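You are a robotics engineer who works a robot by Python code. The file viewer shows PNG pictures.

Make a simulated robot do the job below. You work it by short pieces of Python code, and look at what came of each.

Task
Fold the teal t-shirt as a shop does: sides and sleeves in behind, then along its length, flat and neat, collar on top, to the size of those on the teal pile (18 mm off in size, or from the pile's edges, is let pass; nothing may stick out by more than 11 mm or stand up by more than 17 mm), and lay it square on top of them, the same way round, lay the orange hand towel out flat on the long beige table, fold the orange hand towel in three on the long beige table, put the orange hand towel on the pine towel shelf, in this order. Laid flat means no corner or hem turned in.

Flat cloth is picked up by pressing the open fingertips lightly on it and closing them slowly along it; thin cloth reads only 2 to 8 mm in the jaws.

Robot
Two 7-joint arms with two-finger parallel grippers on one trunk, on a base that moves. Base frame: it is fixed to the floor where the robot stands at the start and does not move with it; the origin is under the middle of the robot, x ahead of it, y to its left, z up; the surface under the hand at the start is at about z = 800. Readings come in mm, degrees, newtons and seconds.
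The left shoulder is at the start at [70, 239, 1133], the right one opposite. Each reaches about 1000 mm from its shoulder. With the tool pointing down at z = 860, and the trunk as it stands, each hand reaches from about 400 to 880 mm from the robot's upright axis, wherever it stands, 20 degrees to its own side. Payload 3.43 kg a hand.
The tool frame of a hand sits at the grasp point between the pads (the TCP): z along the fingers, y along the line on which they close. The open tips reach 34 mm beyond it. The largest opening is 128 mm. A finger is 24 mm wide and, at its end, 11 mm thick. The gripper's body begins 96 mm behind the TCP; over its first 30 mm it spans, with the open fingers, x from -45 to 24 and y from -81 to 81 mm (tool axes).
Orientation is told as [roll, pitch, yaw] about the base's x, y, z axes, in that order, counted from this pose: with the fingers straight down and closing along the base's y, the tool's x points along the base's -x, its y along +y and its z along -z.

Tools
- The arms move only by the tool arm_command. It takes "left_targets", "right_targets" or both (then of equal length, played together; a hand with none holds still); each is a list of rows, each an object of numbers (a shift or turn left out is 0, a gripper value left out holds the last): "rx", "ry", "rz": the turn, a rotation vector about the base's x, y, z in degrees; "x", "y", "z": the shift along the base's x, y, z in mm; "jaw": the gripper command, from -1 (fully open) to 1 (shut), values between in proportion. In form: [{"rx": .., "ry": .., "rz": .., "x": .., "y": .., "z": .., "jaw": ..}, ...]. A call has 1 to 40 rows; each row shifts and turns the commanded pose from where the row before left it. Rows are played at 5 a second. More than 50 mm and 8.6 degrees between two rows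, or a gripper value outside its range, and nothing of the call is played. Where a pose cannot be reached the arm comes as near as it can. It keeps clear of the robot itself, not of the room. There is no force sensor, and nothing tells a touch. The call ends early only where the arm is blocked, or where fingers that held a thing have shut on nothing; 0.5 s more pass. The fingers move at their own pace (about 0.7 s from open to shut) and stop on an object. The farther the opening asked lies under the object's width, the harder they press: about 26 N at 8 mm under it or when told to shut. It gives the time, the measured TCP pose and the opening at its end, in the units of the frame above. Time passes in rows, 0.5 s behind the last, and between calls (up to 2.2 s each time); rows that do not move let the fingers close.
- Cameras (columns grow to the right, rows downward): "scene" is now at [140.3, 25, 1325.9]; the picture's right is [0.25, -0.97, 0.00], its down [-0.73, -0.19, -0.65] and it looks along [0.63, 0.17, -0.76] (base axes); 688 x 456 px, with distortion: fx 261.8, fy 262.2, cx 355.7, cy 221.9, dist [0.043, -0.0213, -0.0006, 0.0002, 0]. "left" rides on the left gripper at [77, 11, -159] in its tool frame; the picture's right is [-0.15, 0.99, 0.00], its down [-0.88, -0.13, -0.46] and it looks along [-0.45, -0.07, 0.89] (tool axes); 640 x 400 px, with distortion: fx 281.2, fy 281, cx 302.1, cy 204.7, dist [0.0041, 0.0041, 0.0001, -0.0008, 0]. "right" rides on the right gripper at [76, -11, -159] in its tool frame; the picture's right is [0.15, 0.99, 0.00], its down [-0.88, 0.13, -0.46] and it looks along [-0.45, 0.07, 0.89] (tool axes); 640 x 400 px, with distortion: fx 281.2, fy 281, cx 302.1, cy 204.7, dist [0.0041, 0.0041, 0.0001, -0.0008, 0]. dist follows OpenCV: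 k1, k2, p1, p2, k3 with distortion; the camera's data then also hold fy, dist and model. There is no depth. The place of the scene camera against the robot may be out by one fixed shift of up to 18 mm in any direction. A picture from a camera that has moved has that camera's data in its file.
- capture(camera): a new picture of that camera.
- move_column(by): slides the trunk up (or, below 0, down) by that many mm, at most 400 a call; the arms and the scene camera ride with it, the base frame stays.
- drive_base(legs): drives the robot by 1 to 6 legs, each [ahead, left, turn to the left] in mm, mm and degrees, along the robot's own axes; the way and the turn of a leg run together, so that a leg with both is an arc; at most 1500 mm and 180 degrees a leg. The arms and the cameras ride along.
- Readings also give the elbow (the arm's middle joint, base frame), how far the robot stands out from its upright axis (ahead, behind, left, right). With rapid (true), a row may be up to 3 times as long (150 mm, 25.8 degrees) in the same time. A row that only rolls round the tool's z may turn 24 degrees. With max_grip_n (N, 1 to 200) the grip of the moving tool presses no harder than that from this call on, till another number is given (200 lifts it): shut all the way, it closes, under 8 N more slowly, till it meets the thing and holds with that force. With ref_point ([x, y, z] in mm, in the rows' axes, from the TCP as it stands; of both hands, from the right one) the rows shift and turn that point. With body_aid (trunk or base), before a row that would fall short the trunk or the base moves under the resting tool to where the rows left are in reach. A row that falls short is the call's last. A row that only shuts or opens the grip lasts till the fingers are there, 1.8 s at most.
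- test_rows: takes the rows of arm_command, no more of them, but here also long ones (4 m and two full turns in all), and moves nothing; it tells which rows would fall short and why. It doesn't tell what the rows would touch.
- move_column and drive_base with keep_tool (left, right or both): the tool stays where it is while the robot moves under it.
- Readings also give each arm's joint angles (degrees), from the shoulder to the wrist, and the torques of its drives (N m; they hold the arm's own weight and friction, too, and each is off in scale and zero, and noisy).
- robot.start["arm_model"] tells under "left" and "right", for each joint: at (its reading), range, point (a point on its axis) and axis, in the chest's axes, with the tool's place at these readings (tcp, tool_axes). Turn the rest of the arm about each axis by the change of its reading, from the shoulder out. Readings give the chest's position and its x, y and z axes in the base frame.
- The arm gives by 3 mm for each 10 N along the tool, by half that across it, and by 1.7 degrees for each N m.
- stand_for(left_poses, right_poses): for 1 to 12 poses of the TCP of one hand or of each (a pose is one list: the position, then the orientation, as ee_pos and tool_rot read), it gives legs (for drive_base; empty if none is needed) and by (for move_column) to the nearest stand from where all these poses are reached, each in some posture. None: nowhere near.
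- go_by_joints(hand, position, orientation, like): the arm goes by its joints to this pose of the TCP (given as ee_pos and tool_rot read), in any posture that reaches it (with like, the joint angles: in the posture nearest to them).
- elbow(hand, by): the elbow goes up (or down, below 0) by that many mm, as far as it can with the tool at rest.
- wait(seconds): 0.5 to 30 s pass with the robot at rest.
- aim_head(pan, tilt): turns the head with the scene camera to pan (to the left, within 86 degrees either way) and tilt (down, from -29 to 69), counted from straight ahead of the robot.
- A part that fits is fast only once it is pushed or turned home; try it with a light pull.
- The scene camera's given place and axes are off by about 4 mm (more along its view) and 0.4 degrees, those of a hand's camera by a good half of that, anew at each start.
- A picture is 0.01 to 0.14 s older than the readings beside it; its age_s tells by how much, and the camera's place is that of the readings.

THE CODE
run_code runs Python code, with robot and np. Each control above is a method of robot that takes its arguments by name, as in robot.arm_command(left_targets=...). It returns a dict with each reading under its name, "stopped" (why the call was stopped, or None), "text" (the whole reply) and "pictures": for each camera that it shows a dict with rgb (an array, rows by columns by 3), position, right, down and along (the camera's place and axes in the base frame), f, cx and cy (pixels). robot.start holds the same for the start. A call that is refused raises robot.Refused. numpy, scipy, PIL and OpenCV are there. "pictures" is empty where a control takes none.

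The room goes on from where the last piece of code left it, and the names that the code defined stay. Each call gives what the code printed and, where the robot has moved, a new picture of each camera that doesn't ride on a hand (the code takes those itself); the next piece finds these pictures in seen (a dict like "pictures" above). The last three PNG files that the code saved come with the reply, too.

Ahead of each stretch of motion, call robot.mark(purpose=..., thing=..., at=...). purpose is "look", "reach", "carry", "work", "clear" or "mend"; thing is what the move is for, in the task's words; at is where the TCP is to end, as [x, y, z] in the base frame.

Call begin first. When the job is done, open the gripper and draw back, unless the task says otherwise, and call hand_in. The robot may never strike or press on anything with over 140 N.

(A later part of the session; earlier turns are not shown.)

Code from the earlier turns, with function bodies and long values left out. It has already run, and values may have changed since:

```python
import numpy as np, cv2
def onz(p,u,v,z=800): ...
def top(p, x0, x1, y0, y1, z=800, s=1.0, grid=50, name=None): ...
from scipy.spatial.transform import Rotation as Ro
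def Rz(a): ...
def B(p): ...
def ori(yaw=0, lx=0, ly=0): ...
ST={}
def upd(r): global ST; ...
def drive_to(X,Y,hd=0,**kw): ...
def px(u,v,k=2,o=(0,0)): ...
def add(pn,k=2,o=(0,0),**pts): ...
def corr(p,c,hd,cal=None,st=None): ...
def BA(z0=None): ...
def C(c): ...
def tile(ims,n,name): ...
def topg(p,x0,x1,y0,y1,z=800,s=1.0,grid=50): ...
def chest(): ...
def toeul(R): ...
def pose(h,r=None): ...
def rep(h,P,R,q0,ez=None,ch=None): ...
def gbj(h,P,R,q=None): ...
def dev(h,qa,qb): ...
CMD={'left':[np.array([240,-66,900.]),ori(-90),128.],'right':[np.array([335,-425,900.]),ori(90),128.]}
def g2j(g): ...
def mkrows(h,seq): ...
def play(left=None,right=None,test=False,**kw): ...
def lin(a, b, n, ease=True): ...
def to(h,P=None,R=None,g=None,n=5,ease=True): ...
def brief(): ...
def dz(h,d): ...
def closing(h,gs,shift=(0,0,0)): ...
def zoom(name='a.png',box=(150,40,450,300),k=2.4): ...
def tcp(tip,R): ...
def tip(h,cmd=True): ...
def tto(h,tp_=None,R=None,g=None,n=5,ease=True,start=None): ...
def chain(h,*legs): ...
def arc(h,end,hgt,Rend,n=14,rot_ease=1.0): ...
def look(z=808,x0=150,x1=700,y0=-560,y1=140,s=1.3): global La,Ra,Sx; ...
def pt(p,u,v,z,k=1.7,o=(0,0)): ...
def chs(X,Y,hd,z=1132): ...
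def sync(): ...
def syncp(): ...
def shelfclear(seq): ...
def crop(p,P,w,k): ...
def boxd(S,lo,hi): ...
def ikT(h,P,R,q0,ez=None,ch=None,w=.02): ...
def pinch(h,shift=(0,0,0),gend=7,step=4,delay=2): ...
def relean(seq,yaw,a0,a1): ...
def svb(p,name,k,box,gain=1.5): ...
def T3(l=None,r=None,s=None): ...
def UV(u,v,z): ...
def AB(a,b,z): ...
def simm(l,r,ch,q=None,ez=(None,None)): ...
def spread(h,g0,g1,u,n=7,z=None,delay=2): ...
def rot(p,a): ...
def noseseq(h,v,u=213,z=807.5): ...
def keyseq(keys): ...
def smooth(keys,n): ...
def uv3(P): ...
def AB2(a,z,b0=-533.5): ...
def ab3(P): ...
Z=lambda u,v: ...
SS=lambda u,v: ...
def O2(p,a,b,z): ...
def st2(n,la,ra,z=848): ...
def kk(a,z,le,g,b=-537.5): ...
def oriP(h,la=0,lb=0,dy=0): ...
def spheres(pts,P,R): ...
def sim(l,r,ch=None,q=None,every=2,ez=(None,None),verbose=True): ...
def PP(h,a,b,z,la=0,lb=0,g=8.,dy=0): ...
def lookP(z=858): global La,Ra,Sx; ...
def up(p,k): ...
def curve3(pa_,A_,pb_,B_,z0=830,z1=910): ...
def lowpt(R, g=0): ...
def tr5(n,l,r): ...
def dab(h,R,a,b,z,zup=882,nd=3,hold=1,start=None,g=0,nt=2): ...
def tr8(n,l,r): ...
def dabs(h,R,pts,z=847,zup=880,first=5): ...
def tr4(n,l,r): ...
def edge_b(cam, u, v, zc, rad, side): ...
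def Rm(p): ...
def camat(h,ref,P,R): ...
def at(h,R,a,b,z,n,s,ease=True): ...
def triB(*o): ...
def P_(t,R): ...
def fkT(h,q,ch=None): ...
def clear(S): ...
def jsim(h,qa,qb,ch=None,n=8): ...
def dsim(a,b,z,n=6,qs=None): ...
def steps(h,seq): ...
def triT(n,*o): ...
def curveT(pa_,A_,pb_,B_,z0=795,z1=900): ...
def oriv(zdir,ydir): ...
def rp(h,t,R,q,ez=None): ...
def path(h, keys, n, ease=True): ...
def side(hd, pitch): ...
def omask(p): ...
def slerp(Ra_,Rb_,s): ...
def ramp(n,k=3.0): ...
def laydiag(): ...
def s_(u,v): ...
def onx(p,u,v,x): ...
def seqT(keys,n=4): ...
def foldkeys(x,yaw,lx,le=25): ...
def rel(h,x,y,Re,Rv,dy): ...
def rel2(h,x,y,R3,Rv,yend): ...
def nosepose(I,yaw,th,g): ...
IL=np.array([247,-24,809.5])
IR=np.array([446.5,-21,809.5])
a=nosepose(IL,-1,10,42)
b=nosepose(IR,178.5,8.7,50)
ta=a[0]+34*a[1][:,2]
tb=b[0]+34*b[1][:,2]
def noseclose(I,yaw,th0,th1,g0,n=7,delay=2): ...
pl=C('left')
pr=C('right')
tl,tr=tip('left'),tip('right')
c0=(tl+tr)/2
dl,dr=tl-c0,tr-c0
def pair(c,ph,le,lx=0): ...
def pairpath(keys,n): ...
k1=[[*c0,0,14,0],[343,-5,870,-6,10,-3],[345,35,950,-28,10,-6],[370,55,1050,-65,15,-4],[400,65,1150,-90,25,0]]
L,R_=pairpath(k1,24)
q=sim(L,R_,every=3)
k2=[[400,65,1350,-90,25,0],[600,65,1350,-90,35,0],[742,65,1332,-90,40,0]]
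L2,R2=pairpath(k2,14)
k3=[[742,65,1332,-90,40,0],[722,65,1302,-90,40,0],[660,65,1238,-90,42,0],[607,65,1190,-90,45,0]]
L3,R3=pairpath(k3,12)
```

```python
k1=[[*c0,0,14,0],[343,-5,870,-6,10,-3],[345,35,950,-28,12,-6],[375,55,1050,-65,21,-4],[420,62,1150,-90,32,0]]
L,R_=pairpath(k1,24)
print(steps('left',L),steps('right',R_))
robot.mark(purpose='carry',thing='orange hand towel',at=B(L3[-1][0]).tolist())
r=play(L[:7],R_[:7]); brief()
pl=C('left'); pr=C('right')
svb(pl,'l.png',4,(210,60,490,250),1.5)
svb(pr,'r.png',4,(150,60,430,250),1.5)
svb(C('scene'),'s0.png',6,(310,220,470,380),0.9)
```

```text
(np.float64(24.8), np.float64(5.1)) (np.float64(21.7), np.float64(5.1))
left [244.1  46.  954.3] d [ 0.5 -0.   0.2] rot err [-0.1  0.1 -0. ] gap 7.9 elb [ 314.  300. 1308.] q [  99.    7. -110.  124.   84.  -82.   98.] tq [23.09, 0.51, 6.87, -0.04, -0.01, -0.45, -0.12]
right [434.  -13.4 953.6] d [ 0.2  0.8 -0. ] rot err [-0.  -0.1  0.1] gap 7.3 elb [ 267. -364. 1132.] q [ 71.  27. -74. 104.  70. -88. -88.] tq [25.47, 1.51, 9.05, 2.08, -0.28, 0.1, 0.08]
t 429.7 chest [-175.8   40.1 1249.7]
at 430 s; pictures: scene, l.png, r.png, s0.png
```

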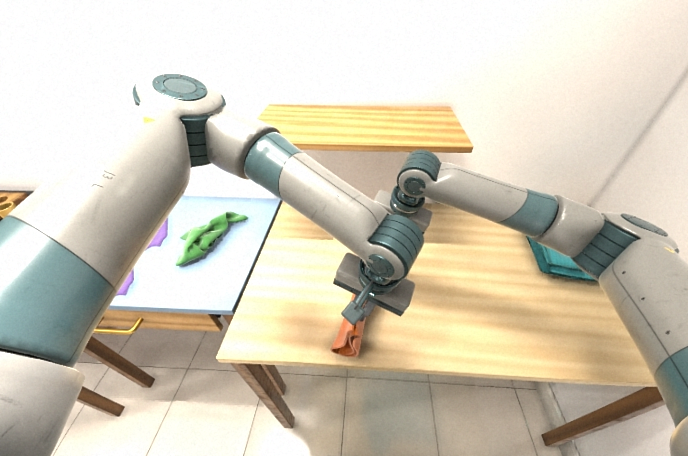

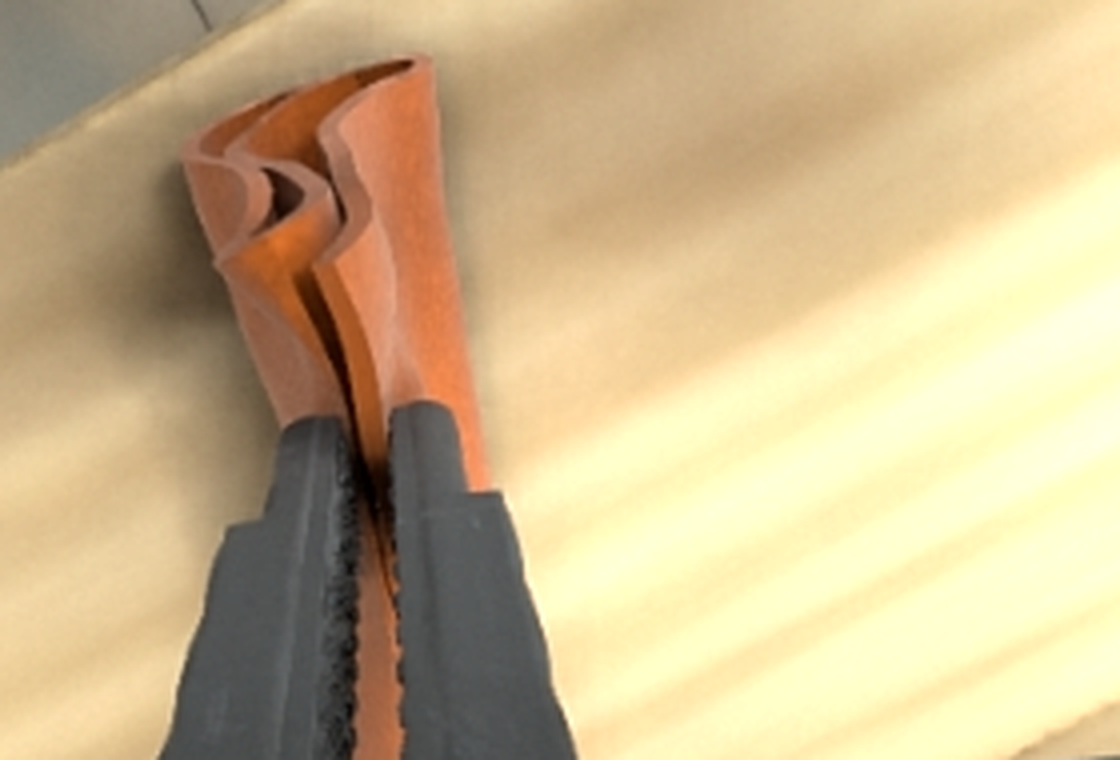

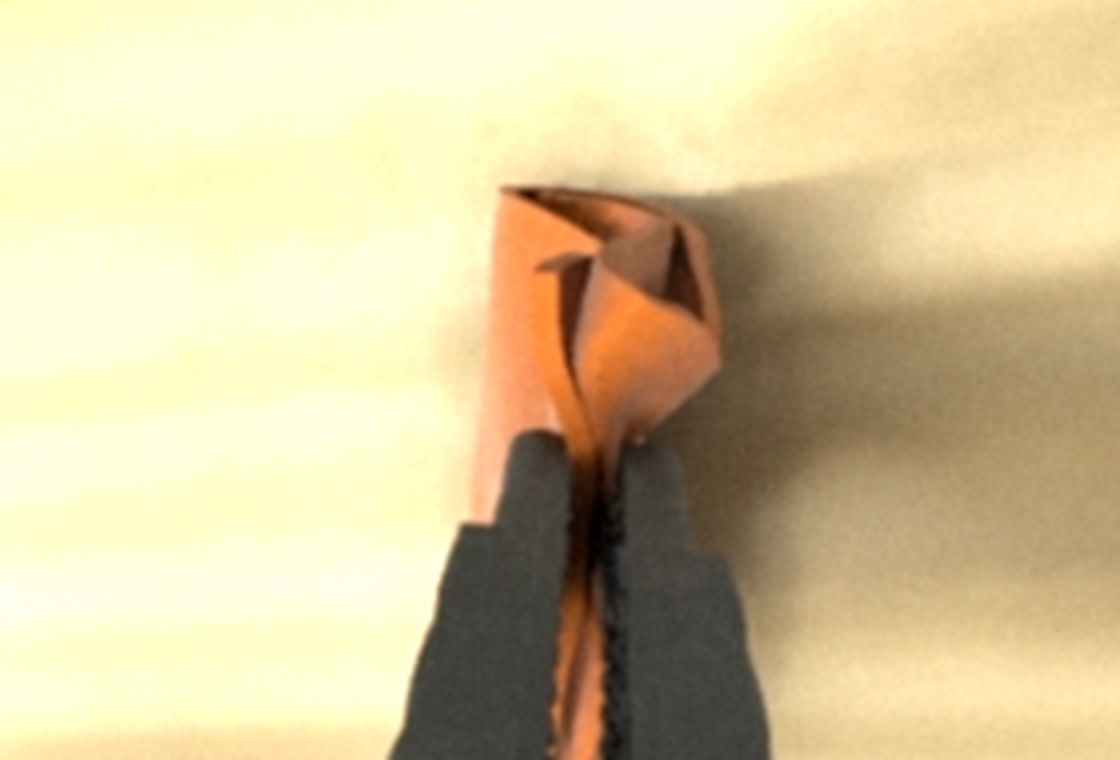

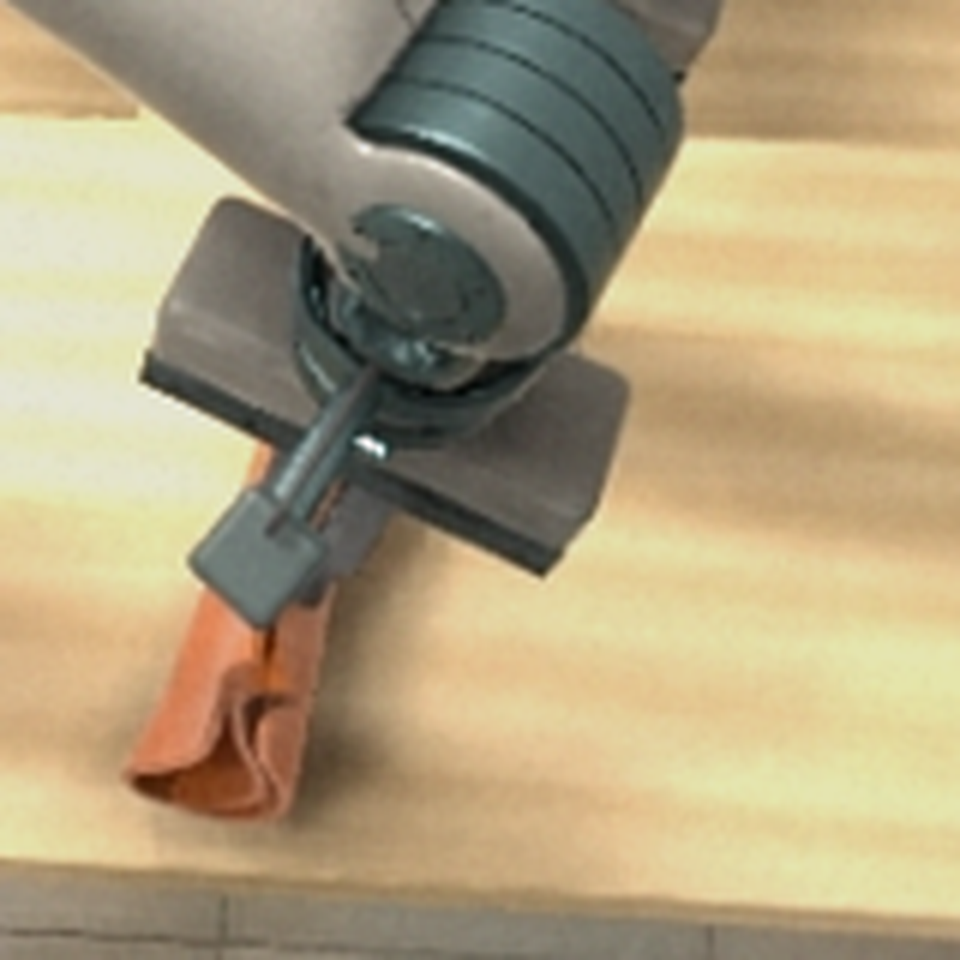

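```python
r=play(L[7:],R_[7:]); brief()
pl=C('left'); pr=C('right')
svb(pl,'l.png',3,(150,20,490,260),1.5)
svb(pr,'r.png',3,(130,20,470,260),1.5)
print([k for k in ST.keys()])
```

```text
left [ 400.1  161.3 1178.9] d [-0.4 -0.4 -0.2] rot err [-0.1 -0.1 -0.2] gap 7.6 elb [ 211.  489. 1445.] q [ 123.   33. -107.  125.   80.  -76.    2.] tq [21.75, -3.02, 7.22, -3.34, -0.66, -0.19, -0.03]
right [ 403.7  -37.3 1178.1] d [ 0.3  0.4 -0.5] rot err [-0.2  0.2 -0. ] gap 7.3 elb [ 276. -370. 1321.] q [  99.   28.  -79.  122.   73. -101.    2.] tq [22.88, 0.4, 8.49, -2.2, -0.66, -0.32, 0.08]
t 435.0 chest [-176.2   41.  1250.2]
['stopped', 'text', 'time_s', 'left_ee_pos', 'left_tool_rot', 'left_finger_gap', 'left_joint angles', 'left_joint torques', 'left_elbow', 'right_ee_pos', 'right_tool_rot', 'right_finger_gap', 'right_joint angles', 'right_joint torques', 'right_elbow', "left joints allow a turn about the tool's z of", "right joints allow a turn about the tool's z of", 'trunk travel left (down, up)', 'robot x, y, heading', 'stands out', 'chest position', 'chest axes', 'head pan, tilt', 'pictures']
at 435 s; pictures: scene, l.png, r.png
```

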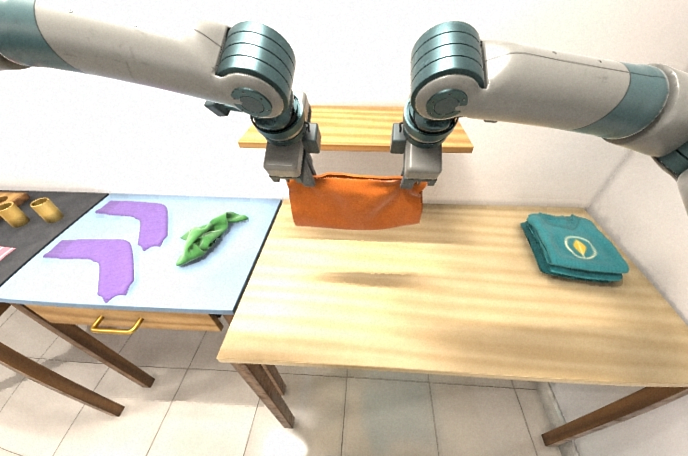

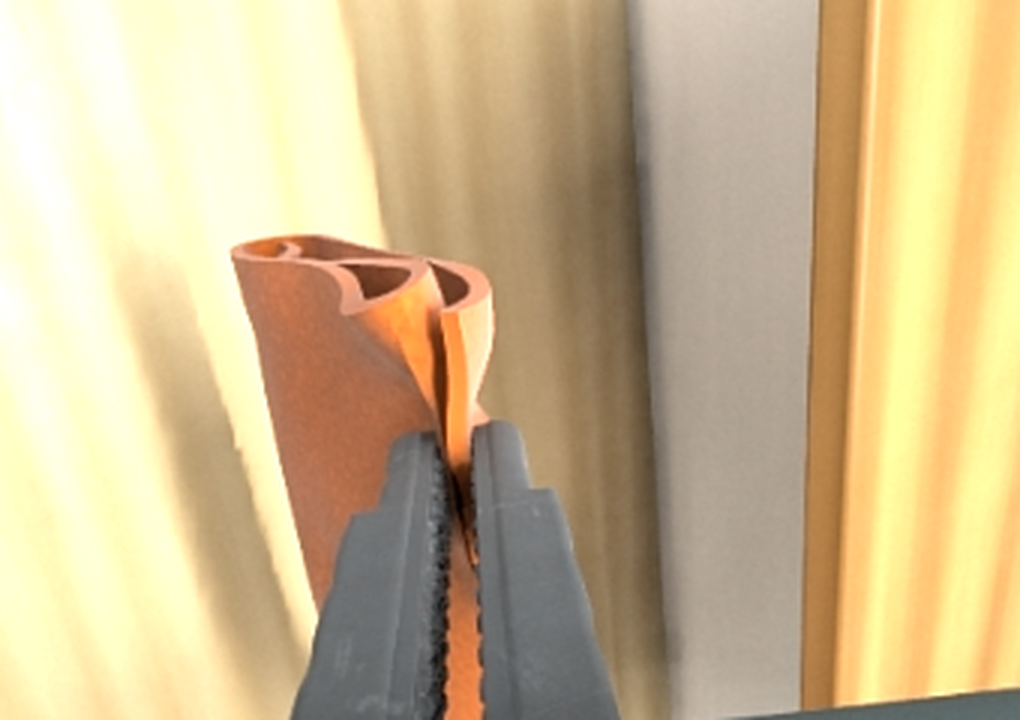

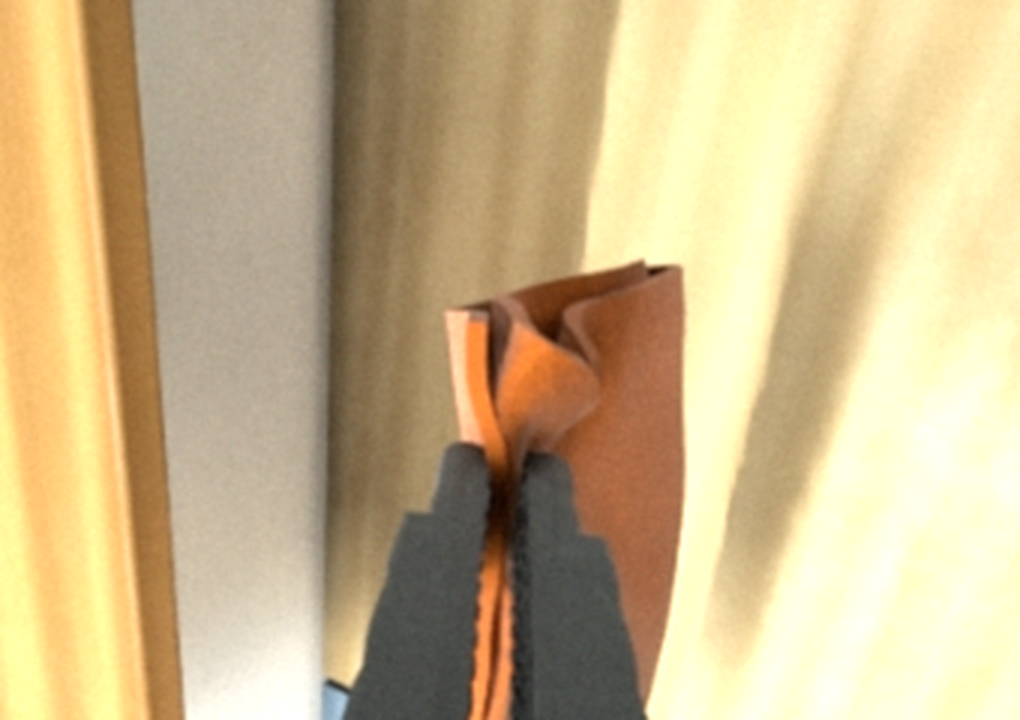

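```python
ps=C('scene')
triT('botL',(pl,*px(234,252,3,(150,20))),(ps,294,224))
triT('botR',(pr,*px(682,268,3,(130,20))),(ps,421,223))
r=upd(robot.move_column(by=200)); sync(); brief()
tl,tr=tip('left'),tip('right'); cc=(tl+tr)/2; print(cc)
k2=[[420,62,cc[2],-90,32,0],[600,62,cc[2]-2,-90,37,0],[742,62,1330,-90,40,0]]
L2,R2=pairpath(k2,14)
print(steps('left',L2),steps('right',R2)); sim(L2,R2,verbose=False)
r=play(L2,R2); brief()
ps=C('scene'); pl=C('left'); pr=C('right')
svb(pl,'l.png',2,(0,0,640,400),1.2)
svb(pr,'r.png',2,(0,0,640,400),1.2)
svb(ps,'s0.png',4,(220,60,520,260),0.9)
```

```text
botL [ 414.9  211.6 1027. ] [[-1.0, -0.8], [0.4, -0.3]]
botR [ 428.7  -86.1 1033.3] [[2.8, -3.1], [-1.5, -0.9]]
left [ 400.5  162.1 1378.5] d [0. 0. 0.] rot err [0. 0. 0.] gap 7.6 elb [ 210.  490. 1644.] q [ 123.   34. -107.  125.   80.  -76.    2.] tq [21.61, -2.14, 7.43, -3.29, -0.6, -0.28, -0.11]
right [ 404.1  -37.  1377.6] d [0. 0. 0.] rot err [0. 0. 0.] gap 7.3 elb [ 276. -370. 1522.] q [ 100.   28.  -79.  122.   73. -100.    2.] tq [23.39, -0.54, 8.42, -2.73, -0.62, -0.35, 0.01]
t 438.9 chest [-175.1   41.2 1449.3]
[ 420.3111041    62.42722699 1349.2018947 ]
(np.float64(26.8), np.float64(0.8)) (np.float64(26.8), np.float64(0.8))
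min rw/bw/shelf/arms/table [354.  69. 174. 107. 574.]
left [ 718.9  161.8 1356.9] d [0.3 0.  0.6] rot err [0.2 0.4 0.1] gap 7.6 elb [ 296.  371. 1556.] q [ 106.   17. -107.   63.   78.  -59.  -37.] tq [31.0, -0.74, 7.06, -3.45, -0.68, 0.4, -0.12]
right [ 721.6  -38.1 1356.1] d [-0.  -0.4  0.3] rot err [ 0.   0.1 -0. ] gap 7.3 elb [ 312. -259. 1487.] q [ 94.  12. -83.  59.  60. -72. -39.] tq [30.78, 0.13, 7.27, -0.23, -0.81, 0.39, 0.03]
t 442.5 chest [-173.3   41.1 1449.5]
at 443 s; pictures: scene, l.png, r.png, s0.png
```

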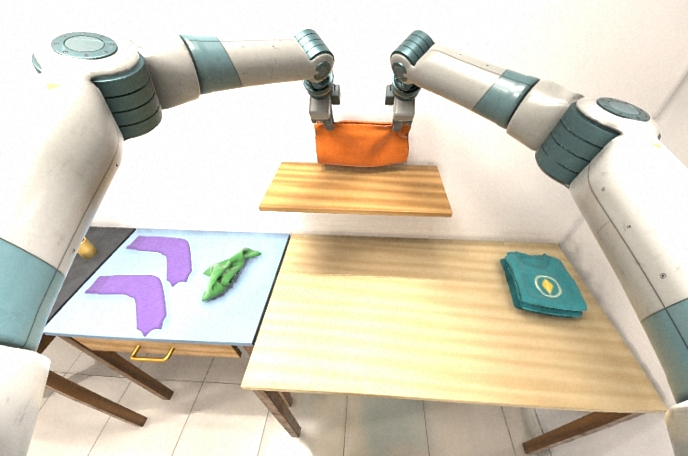

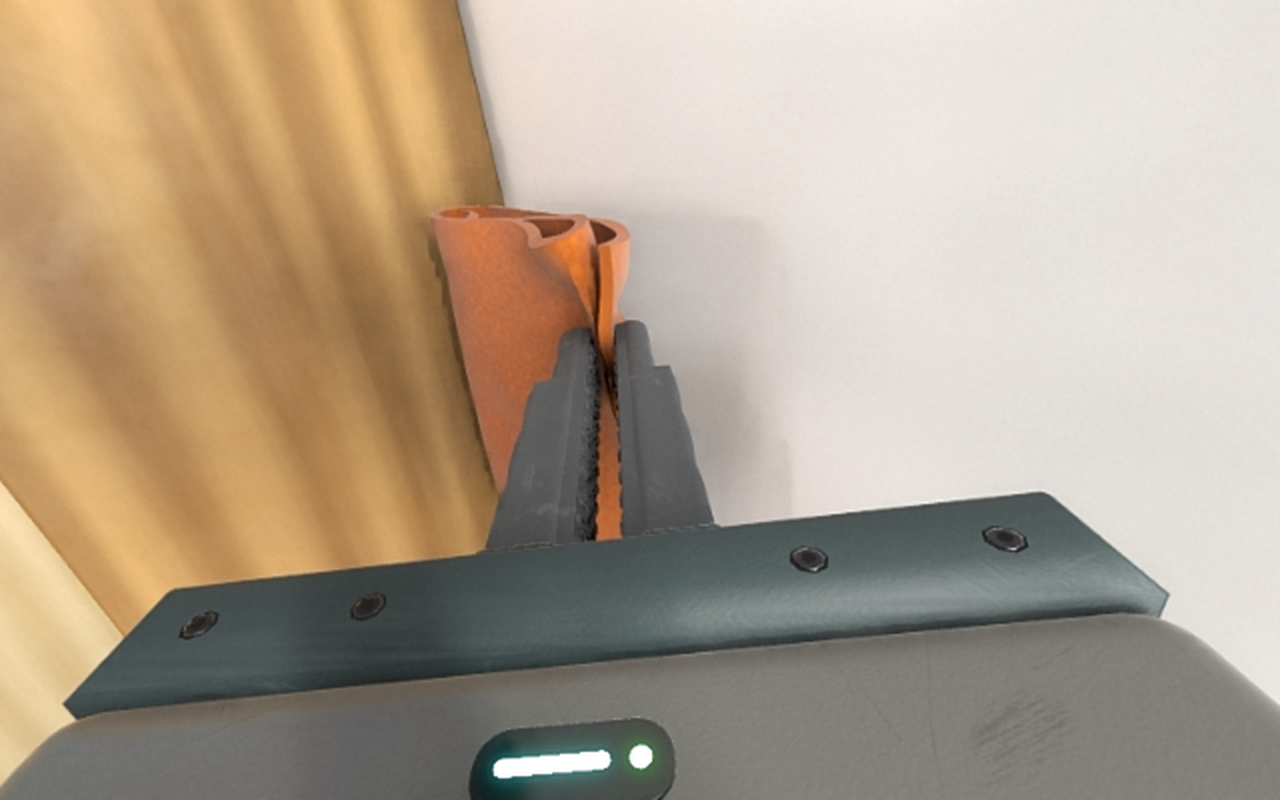

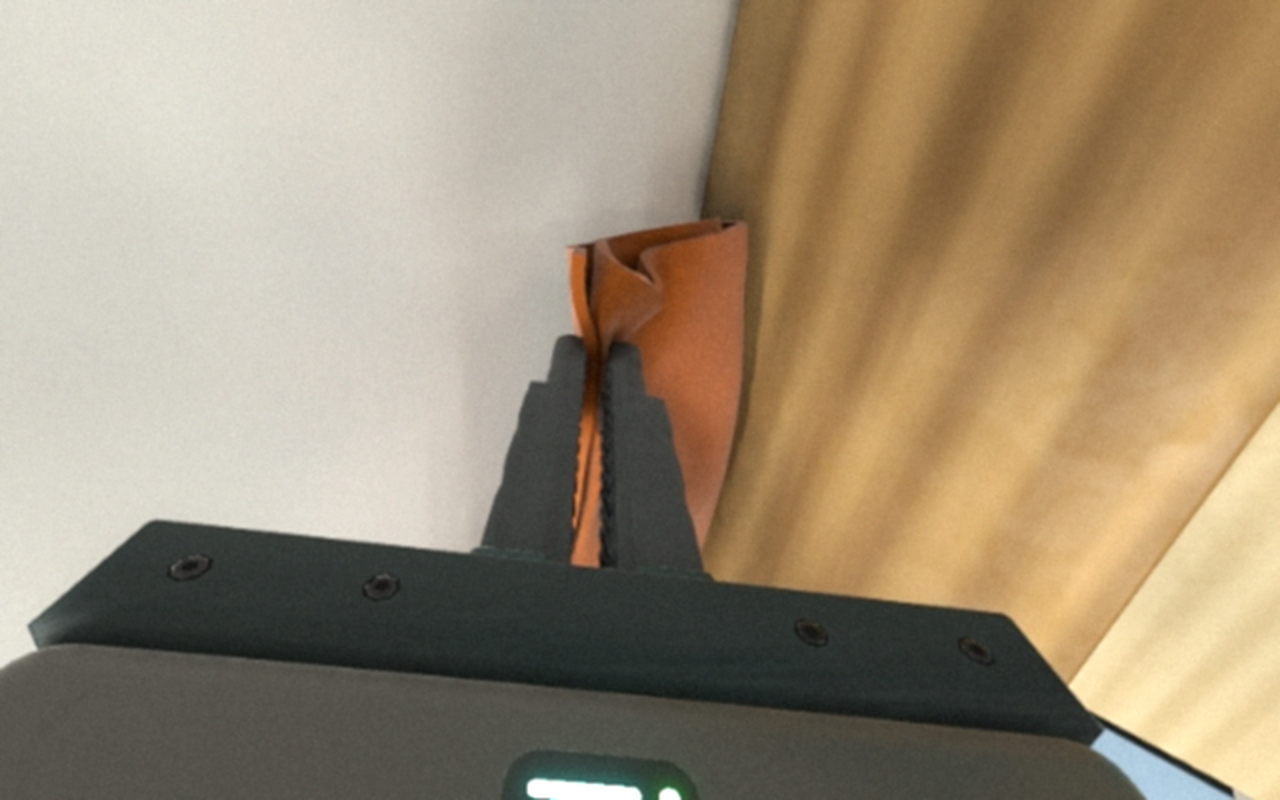

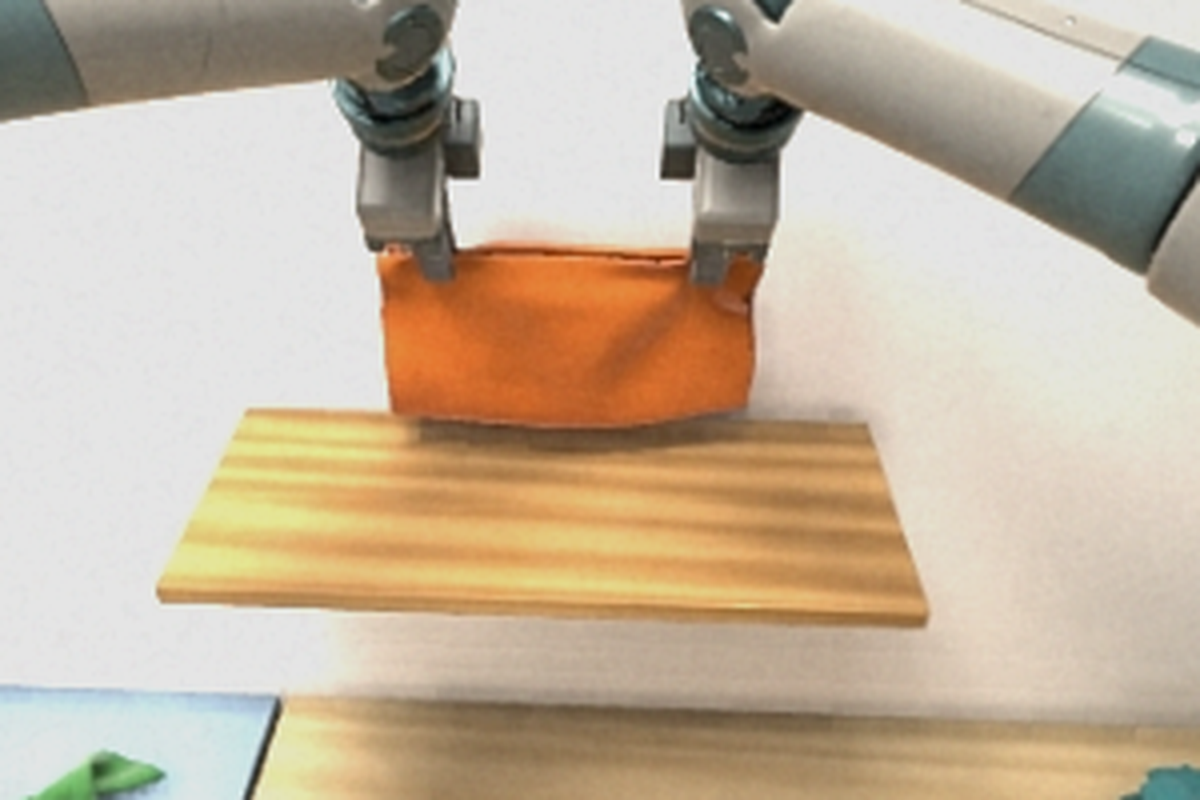

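```python
k3=[[742,62,1330,-90,40,0],[744,62,1303,-90,40,0],[712,62,1274,-90,41,0],[658,62,1232,-90,43,0],[608,62,1196,-90,45,0]]
L3,R3=pairpath(k3,14)
print(steps('left',L3),steps('right',R3)); sim(L3,R3,verbose=False)
r=play(L3,R3); brief()
ps=C('scene'); pl=C('left'); pr=C('right')
svb(pl,'l.png',3,(150,20,550,280),1.3)
svb(pr,'r.png',3,(70,20,470,280),1.3)
top(ps,500,830,-250,400,z=1175,s=2,grid=50,name='t.png')
```

```text
(np.float64(19.4), np.float64(0.5)) (np.float64(19.4), np.float64(0.5))
min rw/bw/shelf/arms/table [371.  68.  38. 107. 428.]
left [ 583.   160.7 1221.5] d [ 0.5 -1.   1.2] rot err [0.3 0.4 0.1] gap 7.6 elb [ 280.  447. 1513.] q [ 101.   27. -115.  102.   47.  -62.    2.] tq [26.85, -0.24, 8.15, -1.27, -0.81, -0.27, -0.05]
right [ 585.8  -38.5 1221. ] d [ 0.3 -0.8  1.2] rot err [ 0.   0.2 -0. ] gap 7.3 elb [ 287. -353. 1404.] q [ 83.  25. -90.  99.  40. -77.  -9.] tq [26.15, 0.77, 9.22, 0.77, -0.8, -0.14, -0.04]
t 446.0 chest [-174.2   41.  1449.5]
at 446 s; pictures: scene, l.png, r.png, t.png
```

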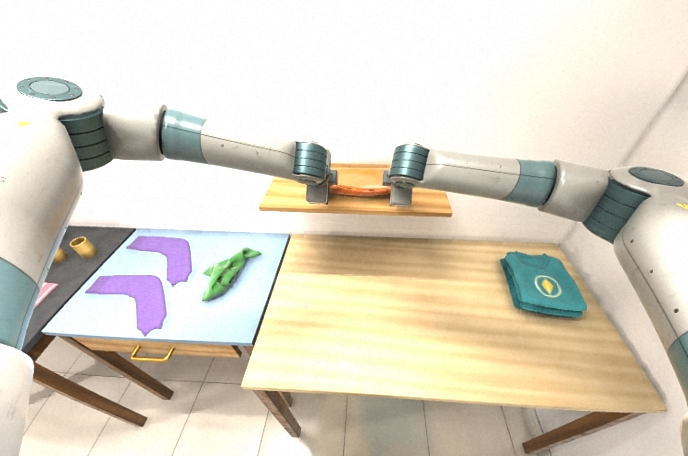

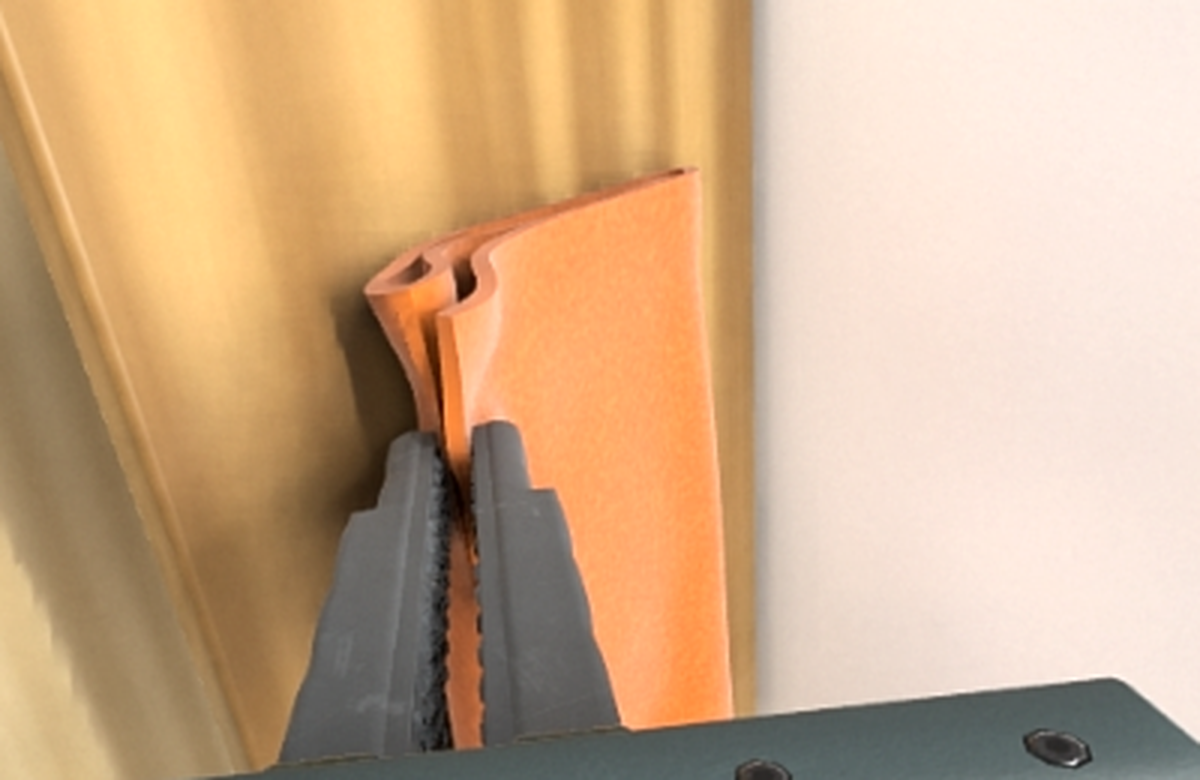

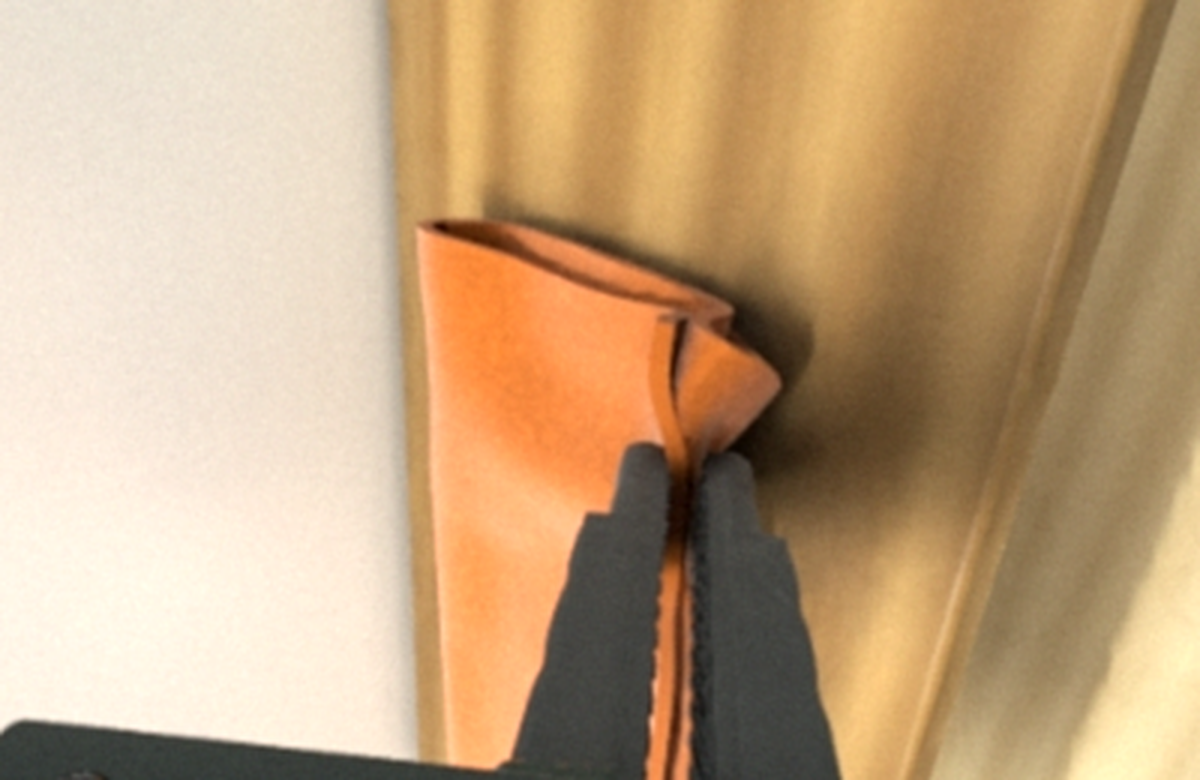

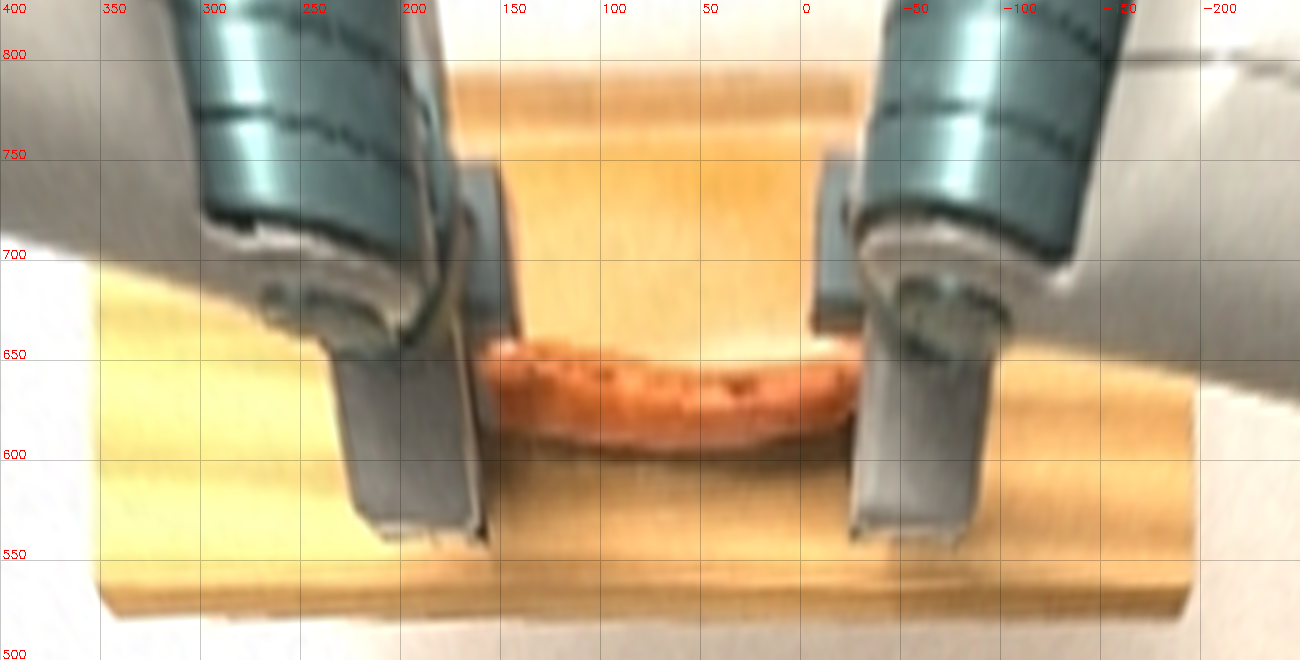

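```python
tl,tr=tip('left'),tip('right')
robot.mark(purpose='clear',thing='orange hand towel',at=B(tcp(tl+[-60,45,50],CMD['left'][1])).tolist())
def rel3(h,t,sg):
    return chain(h,dict(tp_=t+[-6,0,-2],n=2),dict(tp_=t+[-7,0,-1],g=30,n=1),dict(tp_=t+[-9,0,0],n=2),dict(tp_=t+[-46,0,5],n=4),dict(tp_=t+[-60,45*sg,50],n=4))
L=rel3('left',tl,1); R_=rel3('right',tr,-1)
print(steps('left',L),steps('right',R_)); sim(L,R_,verbose=False)
r=play(L,R_); brief()
ps=C('scene'); pl=C('left'); pr=C('right')
svb(pl,'l.png',3,(200,40,600,300),1.2)
svb(pr,'r.png',3,(40,40,440,300),1.2)
top(ps,500,830,-250,400,z=1175,s=2,grid=50,name='t.png')
```

```text
(np.float64(20.0), np.float64(0.0)) (np.float64(20.0), np.float64(0.0))
min rw/bw/shelf/arms/table [320. 209.  37. 107. 427.]
left [ 522.5  206.3 1270.6] d [ 0.  -0.5  0.3] rot err [0.3 0.1 0.1] gap 29.4 elb [ 241.  508. 1546.] q [ 108.   36. -115.  116.   48.  -67.    3.] tq [24.86, -1.81, 8.0, -1.1, -0.68, -0.2, -0.07]
right [ 525.2  -83.2 1270. ] d [-0.2 -0.5  0.2] rot err [ 0.1 -0.2  0.1] gap 30.4 elb [ 262. -410. 1431.] q [ 87.  34. -88. 114.  43. -84.  -6.] tq [24.72, 0.91, 9.27, 0.23, -0.76, -0.17, -0.1]
t 449.1 chest [-175.2   41.  1449.1]
at 449 s; pictures: scene, l.png, r.png, t.png
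```

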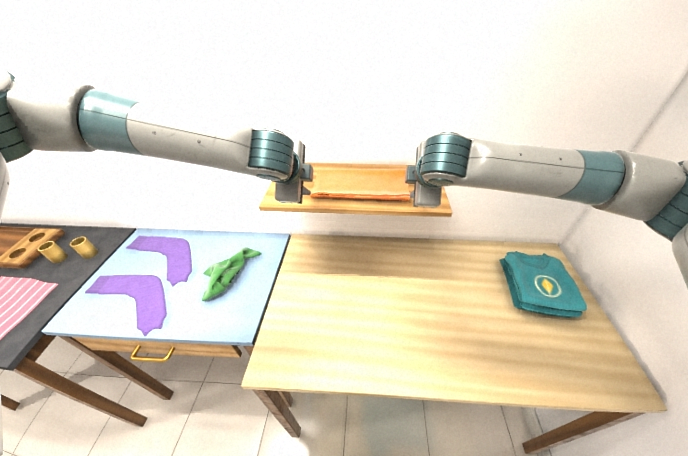

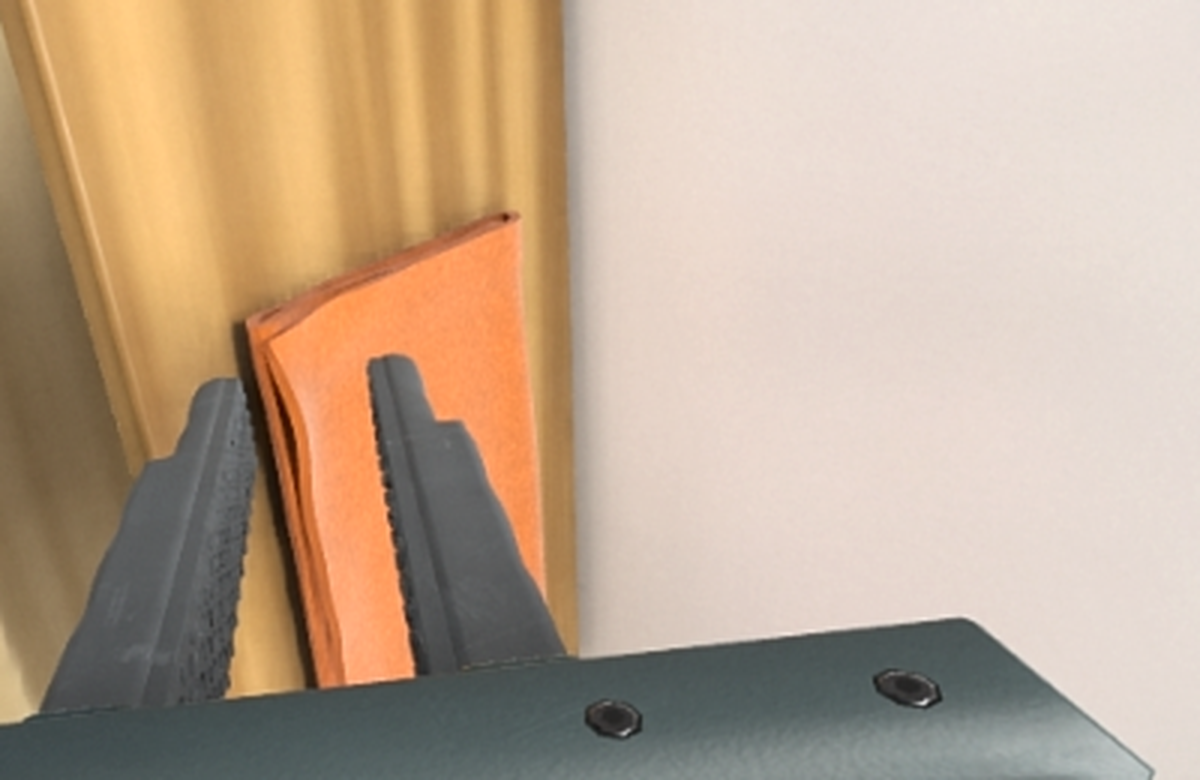

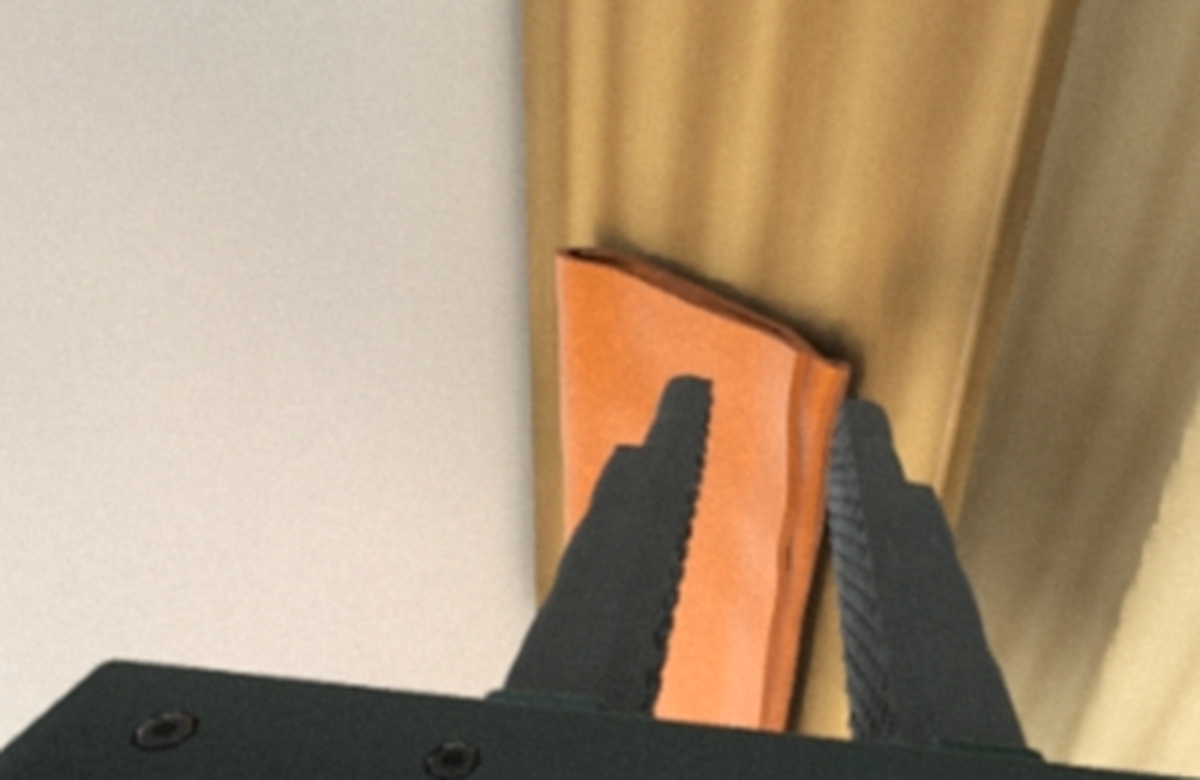

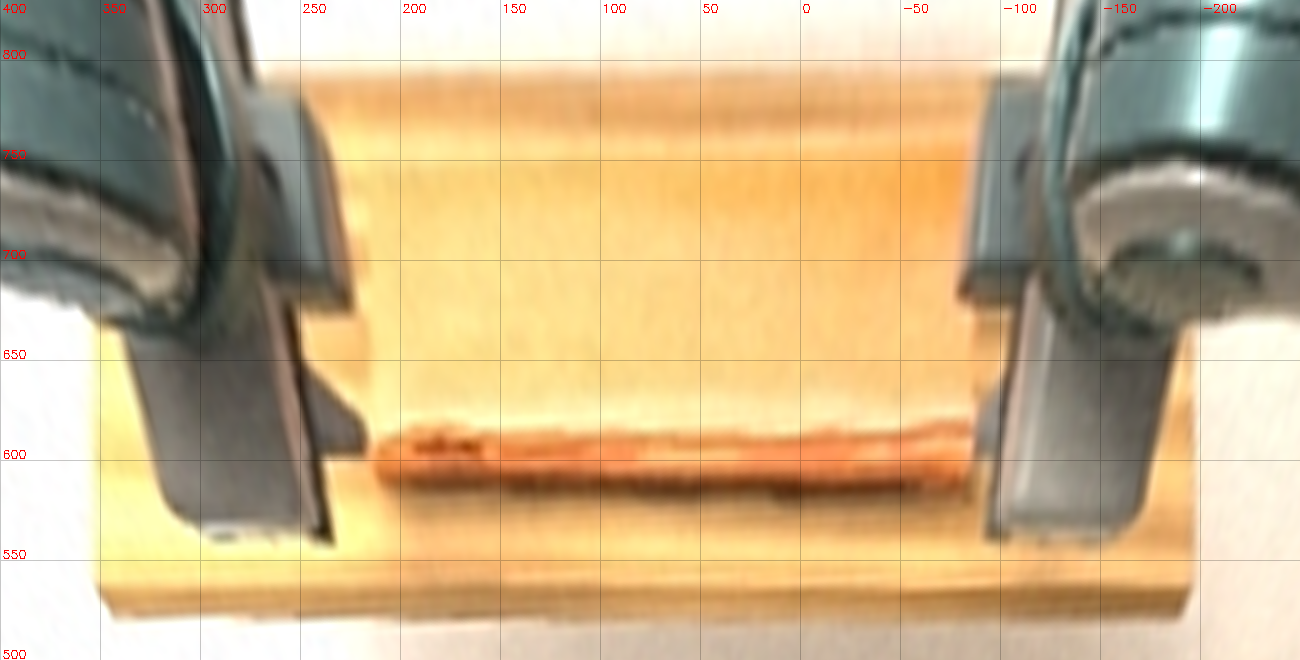

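```python
svb(ps,'s0.png',10,(295,150,425,215),0.85)
def pL(u,v): return px(u,v,3,(200,40))
def pR(u,v): return px(u,v,3,(40,40))
for z in(1170,1178,1186,1194):
    print(z,'L nose1',onz(pl,*pL(247,322),z).round(),'L hem',onz(pl,*pL(268,342),z).round(),'L hem top',onz(pl,*pL(308,435),z).round(),'L nose2',onz(pl,*pL(519,215),z).round(),'| R nose1',onz(pr,*pR(849,365),z).round(),'R hem',onz(pr,*pR(797,350),z).round(),'R nose2',onz(pr,*pR(558,252),z).round())
print(pl['position'],pr['position'],ps['position'])
svb(pl,'l.png',8,(260,95,390,230),1.2)
svb(pr,'r.png',8,(210,105,340,240),1.2)
```

```text
1170 L nose1 [ 594.  208. 1170.] L hem [ 601.  199. 1170.] L hem top [ 611.  159. 1170.] L nose2 [ 759.  206. 1170.] | R nose1 [ 591.  -75. 1170.] R hem [ 616.  -73. 1170.] R nose2 [ 777.  -72. 1170.]
1178 L nose1 [ 587.  211. 1178.] L hem [ 594.  202. 1178.] L hem top [ 605.  163. 1178.] L nose2 [ 747.  209. 1178.] | R nose1 [ 585.  -78. 1178.] R hem [ 609.  -76. 1178.] R nose2 [ 764.  -75. 1178.]
1186 L nose1 [ 581.  214. 1186.] L hem [ 588.  205. 1186.] L hem top [ 598.  167. 1186.] L nose2 [ 734.  211. 1186.] | R nose1 [ 579.  -82. 1186.] R hem [ 602.  -80. 1186.] R nose2 [ 751.  -79. 1186.]
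1194 L nose1 [ 575.  216. 1194.] L hem [ 581.  208. 1194.] L hem top [ 591.  172. 1194.] L nose2 [ 722.  214. 1194.] | R nose1 [ 572.  -85. 1194.] R hem [ 595.  -83. 1194.] R nose2 [ 738.  -82. 1194.]
[ 419.28723717  282.10865976 1393.66476571] [ 415.85873275 -164.90281512 1390.5838435 ] [ -36.15564208   34.645796   1652.29186359]
at 449 s; pictures: s0.png, l.png, r.png
```

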